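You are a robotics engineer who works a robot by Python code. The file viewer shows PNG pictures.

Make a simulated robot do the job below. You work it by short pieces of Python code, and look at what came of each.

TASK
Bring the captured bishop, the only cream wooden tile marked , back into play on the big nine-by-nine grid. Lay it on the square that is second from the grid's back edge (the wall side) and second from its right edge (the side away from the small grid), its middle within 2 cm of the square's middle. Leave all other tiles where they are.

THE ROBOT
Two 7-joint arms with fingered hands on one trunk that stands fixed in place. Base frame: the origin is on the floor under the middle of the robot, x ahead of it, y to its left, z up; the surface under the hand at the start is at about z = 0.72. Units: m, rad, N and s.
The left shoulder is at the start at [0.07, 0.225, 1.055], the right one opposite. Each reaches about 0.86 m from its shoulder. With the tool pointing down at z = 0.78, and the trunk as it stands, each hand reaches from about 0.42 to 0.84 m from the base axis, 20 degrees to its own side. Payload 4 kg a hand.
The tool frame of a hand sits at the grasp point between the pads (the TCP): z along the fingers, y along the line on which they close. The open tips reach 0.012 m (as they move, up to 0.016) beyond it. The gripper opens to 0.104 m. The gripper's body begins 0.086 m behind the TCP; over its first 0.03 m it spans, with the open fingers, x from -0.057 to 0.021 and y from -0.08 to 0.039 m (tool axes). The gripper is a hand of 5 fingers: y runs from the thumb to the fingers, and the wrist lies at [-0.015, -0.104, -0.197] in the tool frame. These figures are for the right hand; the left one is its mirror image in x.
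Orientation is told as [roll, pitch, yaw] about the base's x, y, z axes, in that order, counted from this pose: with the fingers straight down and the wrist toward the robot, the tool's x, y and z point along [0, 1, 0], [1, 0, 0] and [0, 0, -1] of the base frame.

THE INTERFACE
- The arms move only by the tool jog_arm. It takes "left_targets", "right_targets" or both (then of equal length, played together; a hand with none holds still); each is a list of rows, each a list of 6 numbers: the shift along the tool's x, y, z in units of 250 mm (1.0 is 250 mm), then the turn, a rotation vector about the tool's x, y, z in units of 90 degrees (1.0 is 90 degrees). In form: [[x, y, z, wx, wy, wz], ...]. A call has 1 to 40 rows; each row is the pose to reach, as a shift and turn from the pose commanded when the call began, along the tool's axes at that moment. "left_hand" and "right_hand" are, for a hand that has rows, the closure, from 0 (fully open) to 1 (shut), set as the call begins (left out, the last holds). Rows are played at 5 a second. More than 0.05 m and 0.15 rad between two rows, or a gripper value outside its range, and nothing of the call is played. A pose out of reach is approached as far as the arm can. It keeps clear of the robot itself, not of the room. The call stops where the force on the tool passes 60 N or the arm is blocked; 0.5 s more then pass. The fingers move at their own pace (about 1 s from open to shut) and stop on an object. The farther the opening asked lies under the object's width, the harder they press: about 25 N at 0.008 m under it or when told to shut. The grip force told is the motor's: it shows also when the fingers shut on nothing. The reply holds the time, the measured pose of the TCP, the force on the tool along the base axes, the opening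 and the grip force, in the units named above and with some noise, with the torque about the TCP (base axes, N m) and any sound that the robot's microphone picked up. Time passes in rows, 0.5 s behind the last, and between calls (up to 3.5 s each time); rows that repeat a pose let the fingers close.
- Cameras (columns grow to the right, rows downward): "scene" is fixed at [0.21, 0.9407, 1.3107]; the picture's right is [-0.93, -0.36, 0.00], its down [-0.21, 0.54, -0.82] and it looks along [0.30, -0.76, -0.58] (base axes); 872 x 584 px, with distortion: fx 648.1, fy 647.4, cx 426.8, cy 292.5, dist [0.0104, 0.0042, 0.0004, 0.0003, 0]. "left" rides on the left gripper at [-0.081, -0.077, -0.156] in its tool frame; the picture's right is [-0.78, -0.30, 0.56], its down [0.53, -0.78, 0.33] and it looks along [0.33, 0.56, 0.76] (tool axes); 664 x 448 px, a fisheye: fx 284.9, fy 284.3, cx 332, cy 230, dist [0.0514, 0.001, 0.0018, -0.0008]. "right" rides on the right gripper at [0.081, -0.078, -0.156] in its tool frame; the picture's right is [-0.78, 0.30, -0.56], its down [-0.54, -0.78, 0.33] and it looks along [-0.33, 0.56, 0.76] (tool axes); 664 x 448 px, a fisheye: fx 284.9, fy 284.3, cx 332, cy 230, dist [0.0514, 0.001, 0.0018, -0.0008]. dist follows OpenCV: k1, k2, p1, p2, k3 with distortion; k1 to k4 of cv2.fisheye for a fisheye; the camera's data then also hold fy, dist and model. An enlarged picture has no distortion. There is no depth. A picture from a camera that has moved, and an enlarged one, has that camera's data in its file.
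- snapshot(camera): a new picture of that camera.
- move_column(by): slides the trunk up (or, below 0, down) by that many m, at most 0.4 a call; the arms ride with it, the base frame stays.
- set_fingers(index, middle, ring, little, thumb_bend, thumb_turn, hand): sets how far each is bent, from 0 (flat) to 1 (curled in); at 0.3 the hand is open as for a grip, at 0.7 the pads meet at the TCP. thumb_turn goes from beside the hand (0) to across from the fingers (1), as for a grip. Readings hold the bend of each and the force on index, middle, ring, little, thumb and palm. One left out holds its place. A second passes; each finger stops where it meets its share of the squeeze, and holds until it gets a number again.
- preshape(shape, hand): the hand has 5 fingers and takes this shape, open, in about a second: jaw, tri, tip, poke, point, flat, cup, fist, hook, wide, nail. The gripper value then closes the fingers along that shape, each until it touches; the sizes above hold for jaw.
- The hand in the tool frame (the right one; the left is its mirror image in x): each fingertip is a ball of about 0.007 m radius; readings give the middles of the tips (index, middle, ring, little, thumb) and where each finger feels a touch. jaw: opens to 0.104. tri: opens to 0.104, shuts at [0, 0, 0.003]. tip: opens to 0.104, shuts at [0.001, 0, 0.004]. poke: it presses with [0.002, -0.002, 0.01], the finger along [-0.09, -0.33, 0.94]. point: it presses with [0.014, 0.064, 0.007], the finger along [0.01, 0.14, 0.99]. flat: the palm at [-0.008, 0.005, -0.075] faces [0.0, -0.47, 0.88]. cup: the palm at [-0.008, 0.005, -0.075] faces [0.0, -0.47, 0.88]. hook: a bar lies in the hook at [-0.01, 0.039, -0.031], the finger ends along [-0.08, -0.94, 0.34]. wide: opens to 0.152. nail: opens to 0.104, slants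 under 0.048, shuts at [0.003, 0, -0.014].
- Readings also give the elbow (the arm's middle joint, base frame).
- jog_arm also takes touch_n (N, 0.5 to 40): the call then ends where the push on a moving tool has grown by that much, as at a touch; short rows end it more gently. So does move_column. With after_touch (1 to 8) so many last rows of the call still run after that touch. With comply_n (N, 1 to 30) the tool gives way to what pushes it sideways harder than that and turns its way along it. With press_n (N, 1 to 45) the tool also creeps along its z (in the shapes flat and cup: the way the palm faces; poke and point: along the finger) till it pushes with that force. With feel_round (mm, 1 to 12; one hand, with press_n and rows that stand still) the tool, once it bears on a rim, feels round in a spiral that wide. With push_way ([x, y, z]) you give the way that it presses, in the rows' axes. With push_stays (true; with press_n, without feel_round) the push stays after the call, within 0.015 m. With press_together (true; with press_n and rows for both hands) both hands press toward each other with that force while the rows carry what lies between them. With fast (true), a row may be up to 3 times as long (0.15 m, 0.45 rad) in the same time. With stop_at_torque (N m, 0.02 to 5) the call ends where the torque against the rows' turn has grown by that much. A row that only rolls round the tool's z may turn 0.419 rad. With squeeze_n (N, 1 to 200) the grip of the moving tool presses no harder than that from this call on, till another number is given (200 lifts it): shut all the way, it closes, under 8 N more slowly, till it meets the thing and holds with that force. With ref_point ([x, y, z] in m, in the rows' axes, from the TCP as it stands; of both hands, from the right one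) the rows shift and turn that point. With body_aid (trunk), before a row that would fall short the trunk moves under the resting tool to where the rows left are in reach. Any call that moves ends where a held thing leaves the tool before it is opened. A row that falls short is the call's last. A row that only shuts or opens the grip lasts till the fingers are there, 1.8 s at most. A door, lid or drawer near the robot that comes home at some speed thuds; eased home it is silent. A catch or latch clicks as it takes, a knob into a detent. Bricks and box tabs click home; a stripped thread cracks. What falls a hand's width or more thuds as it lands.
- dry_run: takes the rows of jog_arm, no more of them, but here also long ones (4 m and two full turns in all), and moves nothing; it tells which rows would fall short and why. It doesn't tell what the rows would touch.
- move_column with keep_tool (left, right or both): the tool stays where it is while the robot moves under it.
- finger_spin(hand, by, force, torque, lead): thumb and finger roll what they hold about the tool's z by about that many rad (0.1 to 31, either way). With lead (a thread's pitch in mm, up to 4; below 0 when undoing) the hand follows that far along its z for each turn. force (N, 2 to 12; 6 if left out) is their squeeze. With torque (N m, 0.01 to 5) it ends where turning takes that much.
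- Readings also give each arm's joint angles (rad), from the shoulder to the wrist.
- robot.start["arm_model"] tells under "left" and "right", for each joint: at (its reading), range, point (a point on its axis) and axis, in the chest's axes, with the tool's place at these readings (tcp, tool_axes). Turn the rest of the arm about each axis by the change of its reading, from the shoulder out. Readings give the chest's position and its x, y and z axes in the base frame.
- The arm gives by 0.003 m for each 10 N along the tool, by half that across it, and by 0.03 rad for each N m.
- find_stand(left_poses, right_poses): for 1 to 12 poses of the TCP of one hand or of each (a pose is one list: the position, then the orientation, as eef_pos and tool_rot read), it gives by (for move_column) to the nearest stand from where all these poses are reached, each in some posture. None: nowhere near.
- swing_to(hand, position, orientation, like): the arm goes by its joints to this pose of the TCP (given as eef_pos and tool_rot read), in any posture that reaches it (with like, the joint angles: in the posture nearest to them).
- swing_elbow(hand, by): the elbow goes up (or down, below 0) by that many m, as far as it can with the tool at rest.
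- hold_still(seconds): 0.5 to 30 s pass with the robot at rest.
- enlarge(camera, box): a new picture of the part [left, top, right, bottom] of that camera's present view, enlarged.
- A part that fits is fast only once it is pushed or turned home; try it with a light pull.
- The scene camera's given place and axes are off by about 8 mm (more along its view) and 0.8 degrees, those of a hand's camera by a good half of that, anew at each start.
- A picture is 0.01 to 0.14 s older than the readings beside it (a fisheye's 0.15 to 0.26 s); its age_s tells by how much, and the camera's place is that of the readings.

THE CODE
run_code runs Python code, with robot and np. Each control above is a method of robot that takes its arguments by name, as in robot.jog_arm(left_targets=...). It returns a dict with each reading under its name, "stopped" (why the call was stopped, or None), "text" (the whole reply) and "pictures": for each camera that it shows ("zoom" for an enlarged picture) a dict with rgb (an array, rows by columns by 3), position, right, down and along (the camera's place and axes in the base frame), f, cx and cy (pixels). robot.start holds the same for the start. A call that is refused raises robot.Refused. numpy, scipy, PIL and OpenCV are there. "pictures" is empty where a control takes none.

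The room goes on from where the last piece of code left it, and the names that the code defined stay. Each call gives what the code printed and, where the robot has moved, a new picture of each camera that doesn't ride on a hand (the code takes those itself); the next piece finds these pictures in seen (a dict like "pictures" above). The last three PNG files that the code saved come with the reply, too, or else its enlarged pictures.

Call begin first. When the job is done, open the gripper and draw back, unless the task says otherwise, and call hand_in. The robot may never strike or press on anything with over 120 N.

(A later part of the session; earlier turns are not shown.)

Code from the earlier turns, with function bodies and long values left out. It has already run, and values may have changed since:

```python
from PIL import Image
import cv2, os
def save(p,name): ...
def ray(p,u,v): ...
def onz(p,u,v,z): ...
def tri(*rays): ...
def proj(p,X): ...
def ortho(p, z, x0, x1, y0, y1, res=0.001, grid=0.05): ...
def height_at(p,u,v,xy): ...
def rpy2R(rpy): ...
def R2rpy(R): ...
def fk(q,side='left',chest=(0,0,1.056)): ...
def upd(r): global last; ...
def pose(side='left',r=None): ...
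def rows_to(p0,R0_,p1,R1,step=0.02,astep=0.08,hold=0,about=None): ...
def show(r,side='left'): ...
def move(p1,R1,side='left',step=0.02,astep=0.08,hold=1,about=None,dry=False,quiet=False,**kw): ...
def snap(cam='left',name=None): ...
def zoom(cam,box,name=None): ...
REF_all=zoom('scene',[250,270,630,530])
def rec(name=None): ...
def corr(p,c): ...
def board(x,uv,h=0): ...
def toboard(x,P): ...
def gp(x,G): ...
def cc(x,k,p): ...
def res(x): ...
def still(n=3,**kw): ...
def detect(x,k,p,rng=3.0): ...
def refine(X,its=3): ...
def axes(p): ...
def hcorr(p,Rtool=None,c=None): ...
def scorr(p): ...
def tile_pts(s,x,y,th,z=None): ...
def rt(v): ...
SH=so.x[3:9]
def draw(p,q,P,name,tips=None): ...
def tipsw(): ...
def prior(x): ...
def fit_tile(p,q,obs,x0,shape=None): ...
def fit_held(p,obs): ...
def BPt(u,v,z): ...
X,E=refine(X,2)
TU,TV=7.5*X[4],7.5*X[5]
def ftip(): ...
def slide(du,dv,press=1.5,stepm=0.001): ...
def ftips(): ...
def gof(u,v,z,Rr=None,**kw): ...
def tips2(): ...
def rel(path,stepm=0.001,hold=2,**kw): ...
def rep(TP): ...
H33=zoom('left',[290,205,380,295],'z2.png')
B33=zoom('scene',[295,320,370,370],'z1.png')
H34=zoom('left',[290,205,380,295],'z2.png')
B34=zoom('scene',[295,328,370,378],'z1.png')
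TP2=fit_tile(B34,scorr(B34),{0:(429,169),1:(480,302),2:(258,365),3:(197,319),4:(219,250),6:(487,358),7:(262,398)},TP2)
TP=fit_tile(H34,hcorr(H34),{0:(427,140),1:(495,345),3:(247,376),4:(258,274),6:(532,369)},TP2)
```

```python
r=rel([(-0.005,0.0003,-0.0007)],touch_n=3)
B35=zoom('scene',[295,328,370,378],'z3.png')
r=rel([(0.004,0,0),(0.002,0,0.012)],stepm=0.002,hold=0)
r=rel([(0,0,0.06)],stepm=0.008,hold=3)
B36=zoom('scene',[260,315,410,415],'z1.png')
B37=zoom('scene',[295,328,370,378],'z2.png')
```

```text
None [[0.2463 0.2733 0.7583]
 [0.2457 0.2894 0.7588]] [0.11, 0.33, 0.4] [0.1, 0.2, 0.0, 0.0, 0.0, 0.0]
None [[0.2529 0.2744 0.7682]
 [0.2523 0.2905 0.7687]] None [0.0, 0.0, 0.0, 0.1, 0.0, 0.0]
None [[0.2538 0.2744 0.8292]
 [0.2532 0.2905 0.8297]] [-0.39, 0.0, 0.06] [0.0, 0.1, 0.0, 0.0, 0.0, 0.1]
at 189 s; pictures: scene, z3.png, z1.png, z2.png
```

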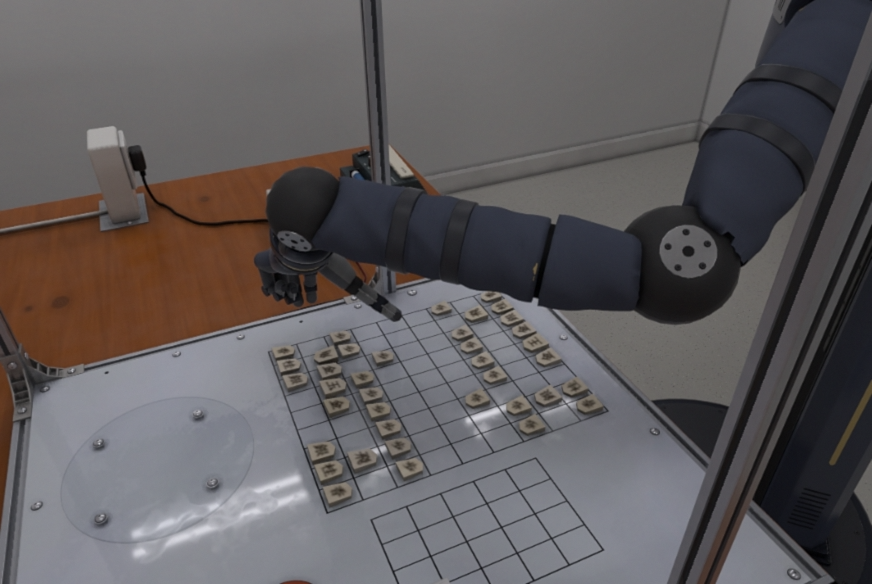

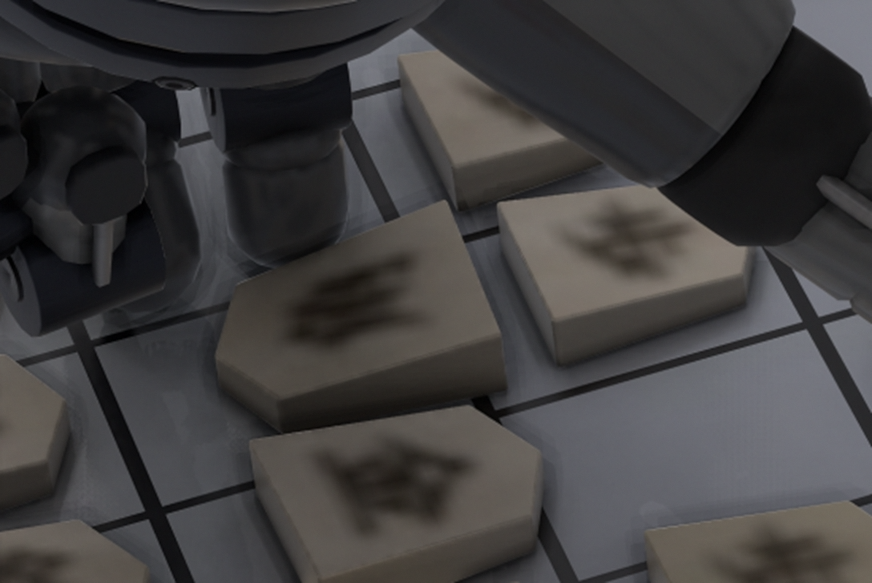

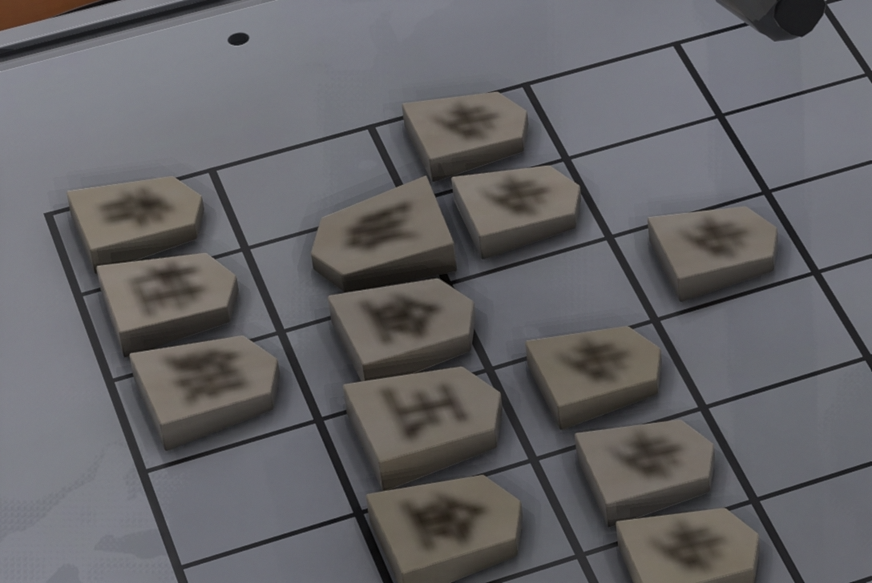

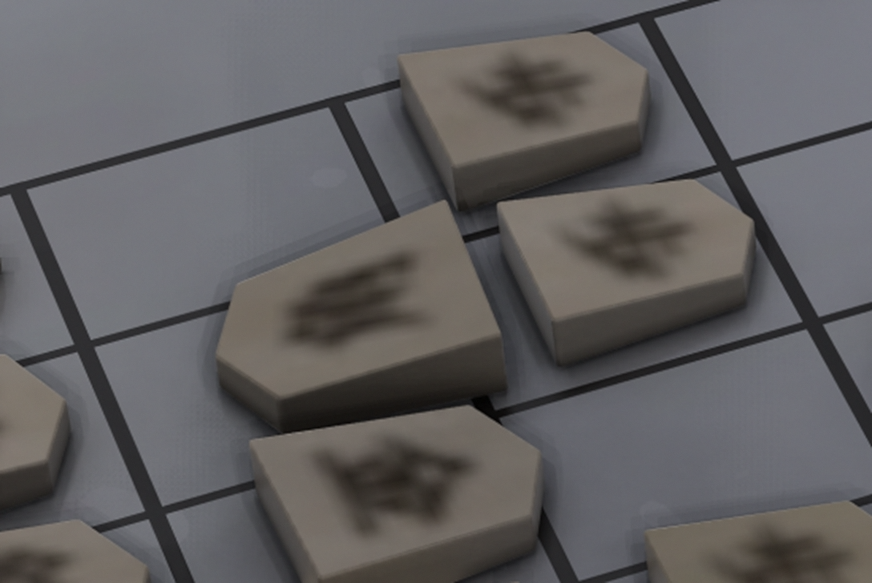

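```python
TP2=fit_tile(B37,scorr(B37),{0:(445,199),1:(499,333),2:(278,399),3:(217,354),4:(237,285),6:(506,391),7:(281,431)},TP2); rep(TP2)
print('offset mm',np.round((toboard(X,np.r_[TP2[:2],0])[0]-[TU,TV])*1000,1))
r=move(BPt(0.17,0.25,0.87),rpy2R([0,0,np.radians(-30)]),step=0.015,hold=0)
r=upd(robot.preshape(shape='jaw',hand='left'))
r=move([0.38,0.40,0.93],rpy2R([0,0,0]),step=0.015,hold=3,left_hand=0.0)
r=upd(robot.hold_still(seconds=3))
F_all=zoom('scene',[250,270,630,530],'z1.png')
F_t=zoom('scene',[260,315,410,415])
d=np.abs(F_all['rgb'].astype(int)-REF_all['rgb']).max(2)
Image.fromarray(np.clip(d*4,0,255).astype(np.uint8)).save('z2.png')
FL=snap('left'); zl=zoom('left',[290,120,600,430],'z3.png')
print('target area change since last look',np.abs(F_t['rgb'].astype(int)-B36['rgb'])[150:330,280:480].mean())
```

```text
tile [0.5735 0.3976 0.7341] 42.05932840738061 res [ 1.3  0.4  1.4  1.6 -0.6 -0.6 -3.5  0.7 -1.1 -2.1  1.  -1.8  1.4  1.6]
centre uv [[226.2 273.4]] turn -3.1 corners [[237.8, 258.0], [213.1, 259.3], [216.4, 283.9], [227.1, 288.2], [237.1, 282.8]]
offset mm [ 1.  -7.9]
t 190.6 stopped None
  eef_pos [0.5186, 0.421, 0.8694]
  tool_rot [0.0, -0.003, -0.522]
  ft_force [0.8, -0.1, 0.2]
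  opening 0.1261
  grip_force 0.0
  finger forces [0.0, 0.0, 0.0, 0.1, 0.0, 0.0]
  joint angles [0.19, 0.923, -0.042, 1.613, 1.232, -1.171, -0.496]
  elbow [0.1262, 0.4879, 1.0237]
  chest [-0.0013, 0.0, 1.2159]
t 194.7 stopped None
  eef_pos [0.3773, 0.3998, 0.9326]
  tool_rot [0.0, -0.003, 0.002]
  ft_force [-0.8, 0.2, -0.9]
  opening 0.0994
  grip_force 0.1
  finger forces [0.0, 0.2, 0.0, 0.1, 0.1, 0.1]
  joint angles [-0.475, 0.84, 0.562, 2.332, 0.883, -1.339, 0.267]
  elbow [-0.0112, 0.4771, 1.0202]
  chest [-0.0016, -0.0001, 1.2159]
target area change since last look 16.085203703703705
at 198 s; pictures: scene, z1.png, z2.png, z3.png
```

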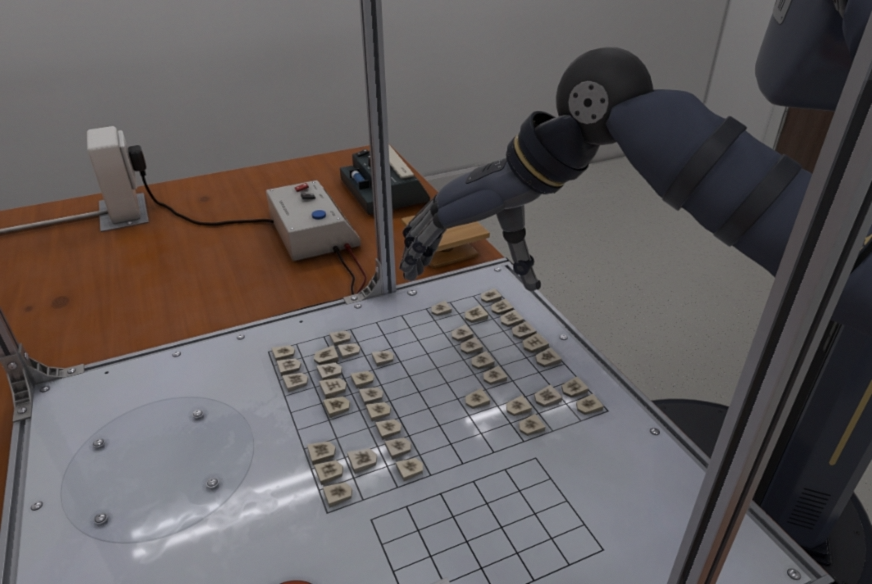

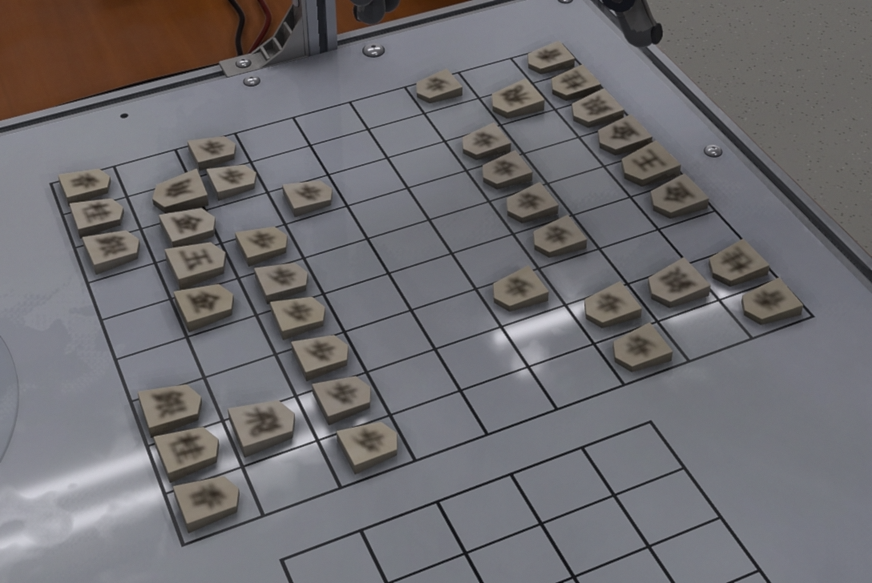

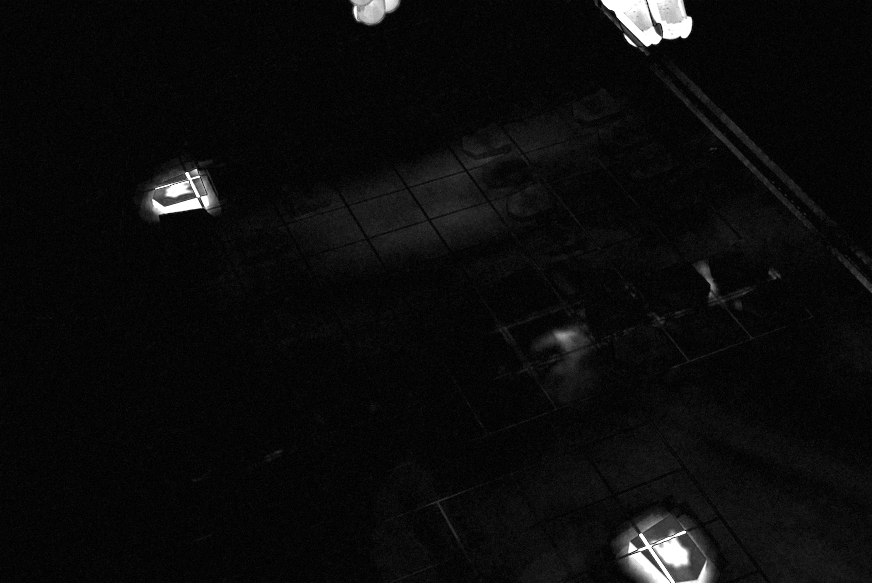

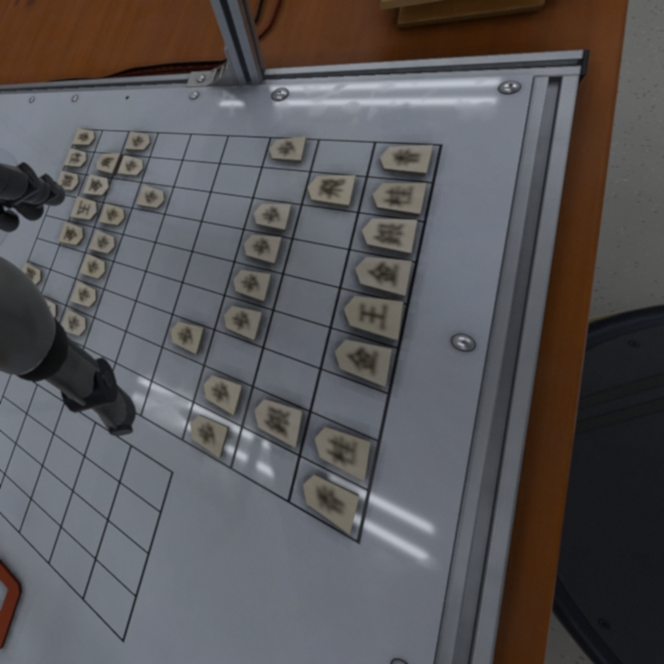

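```python
F=zoom('scene',[295,328,370,378]); q=scorr(F)
im=F['rgb'].copy()
cv2.polylines(im,[np.round(proj(q,tile_pts(SH,*TP2))[:5]).astype(np.int32)],True,(255,0,0),1,cv2.LINE_AA)
sq=gp(X,[(0,7,7),(0,8,7),(0,8,8),(0,7,8)])
cv2.polylines(im,[np.round(proj(q,sq)).astype(np.int32)],True,(0,255,0),1,cv2.LINE_AA)
Image.fromarray(im).save('z1.png')
```

```text
at 198 s; pictures: z1.png
```

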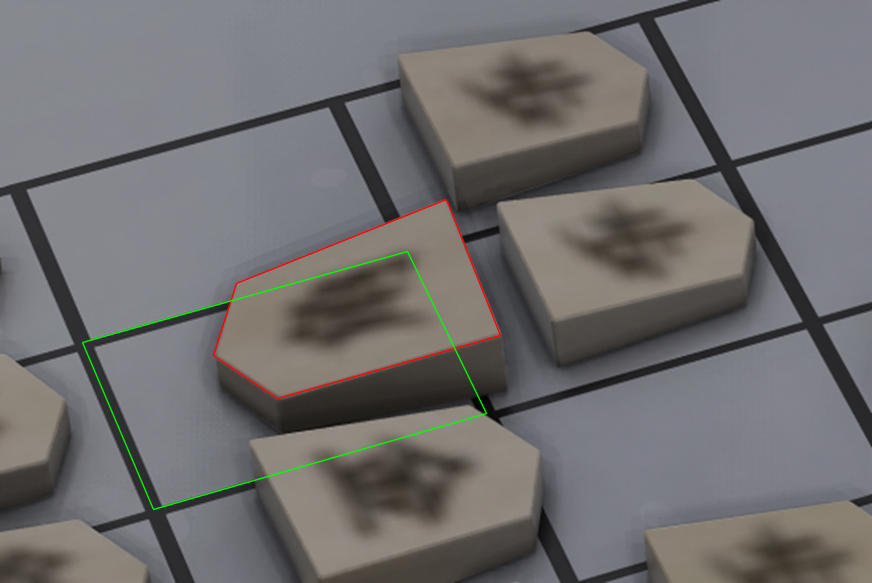

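Request:
hand_in()

```text
Handed in.
```

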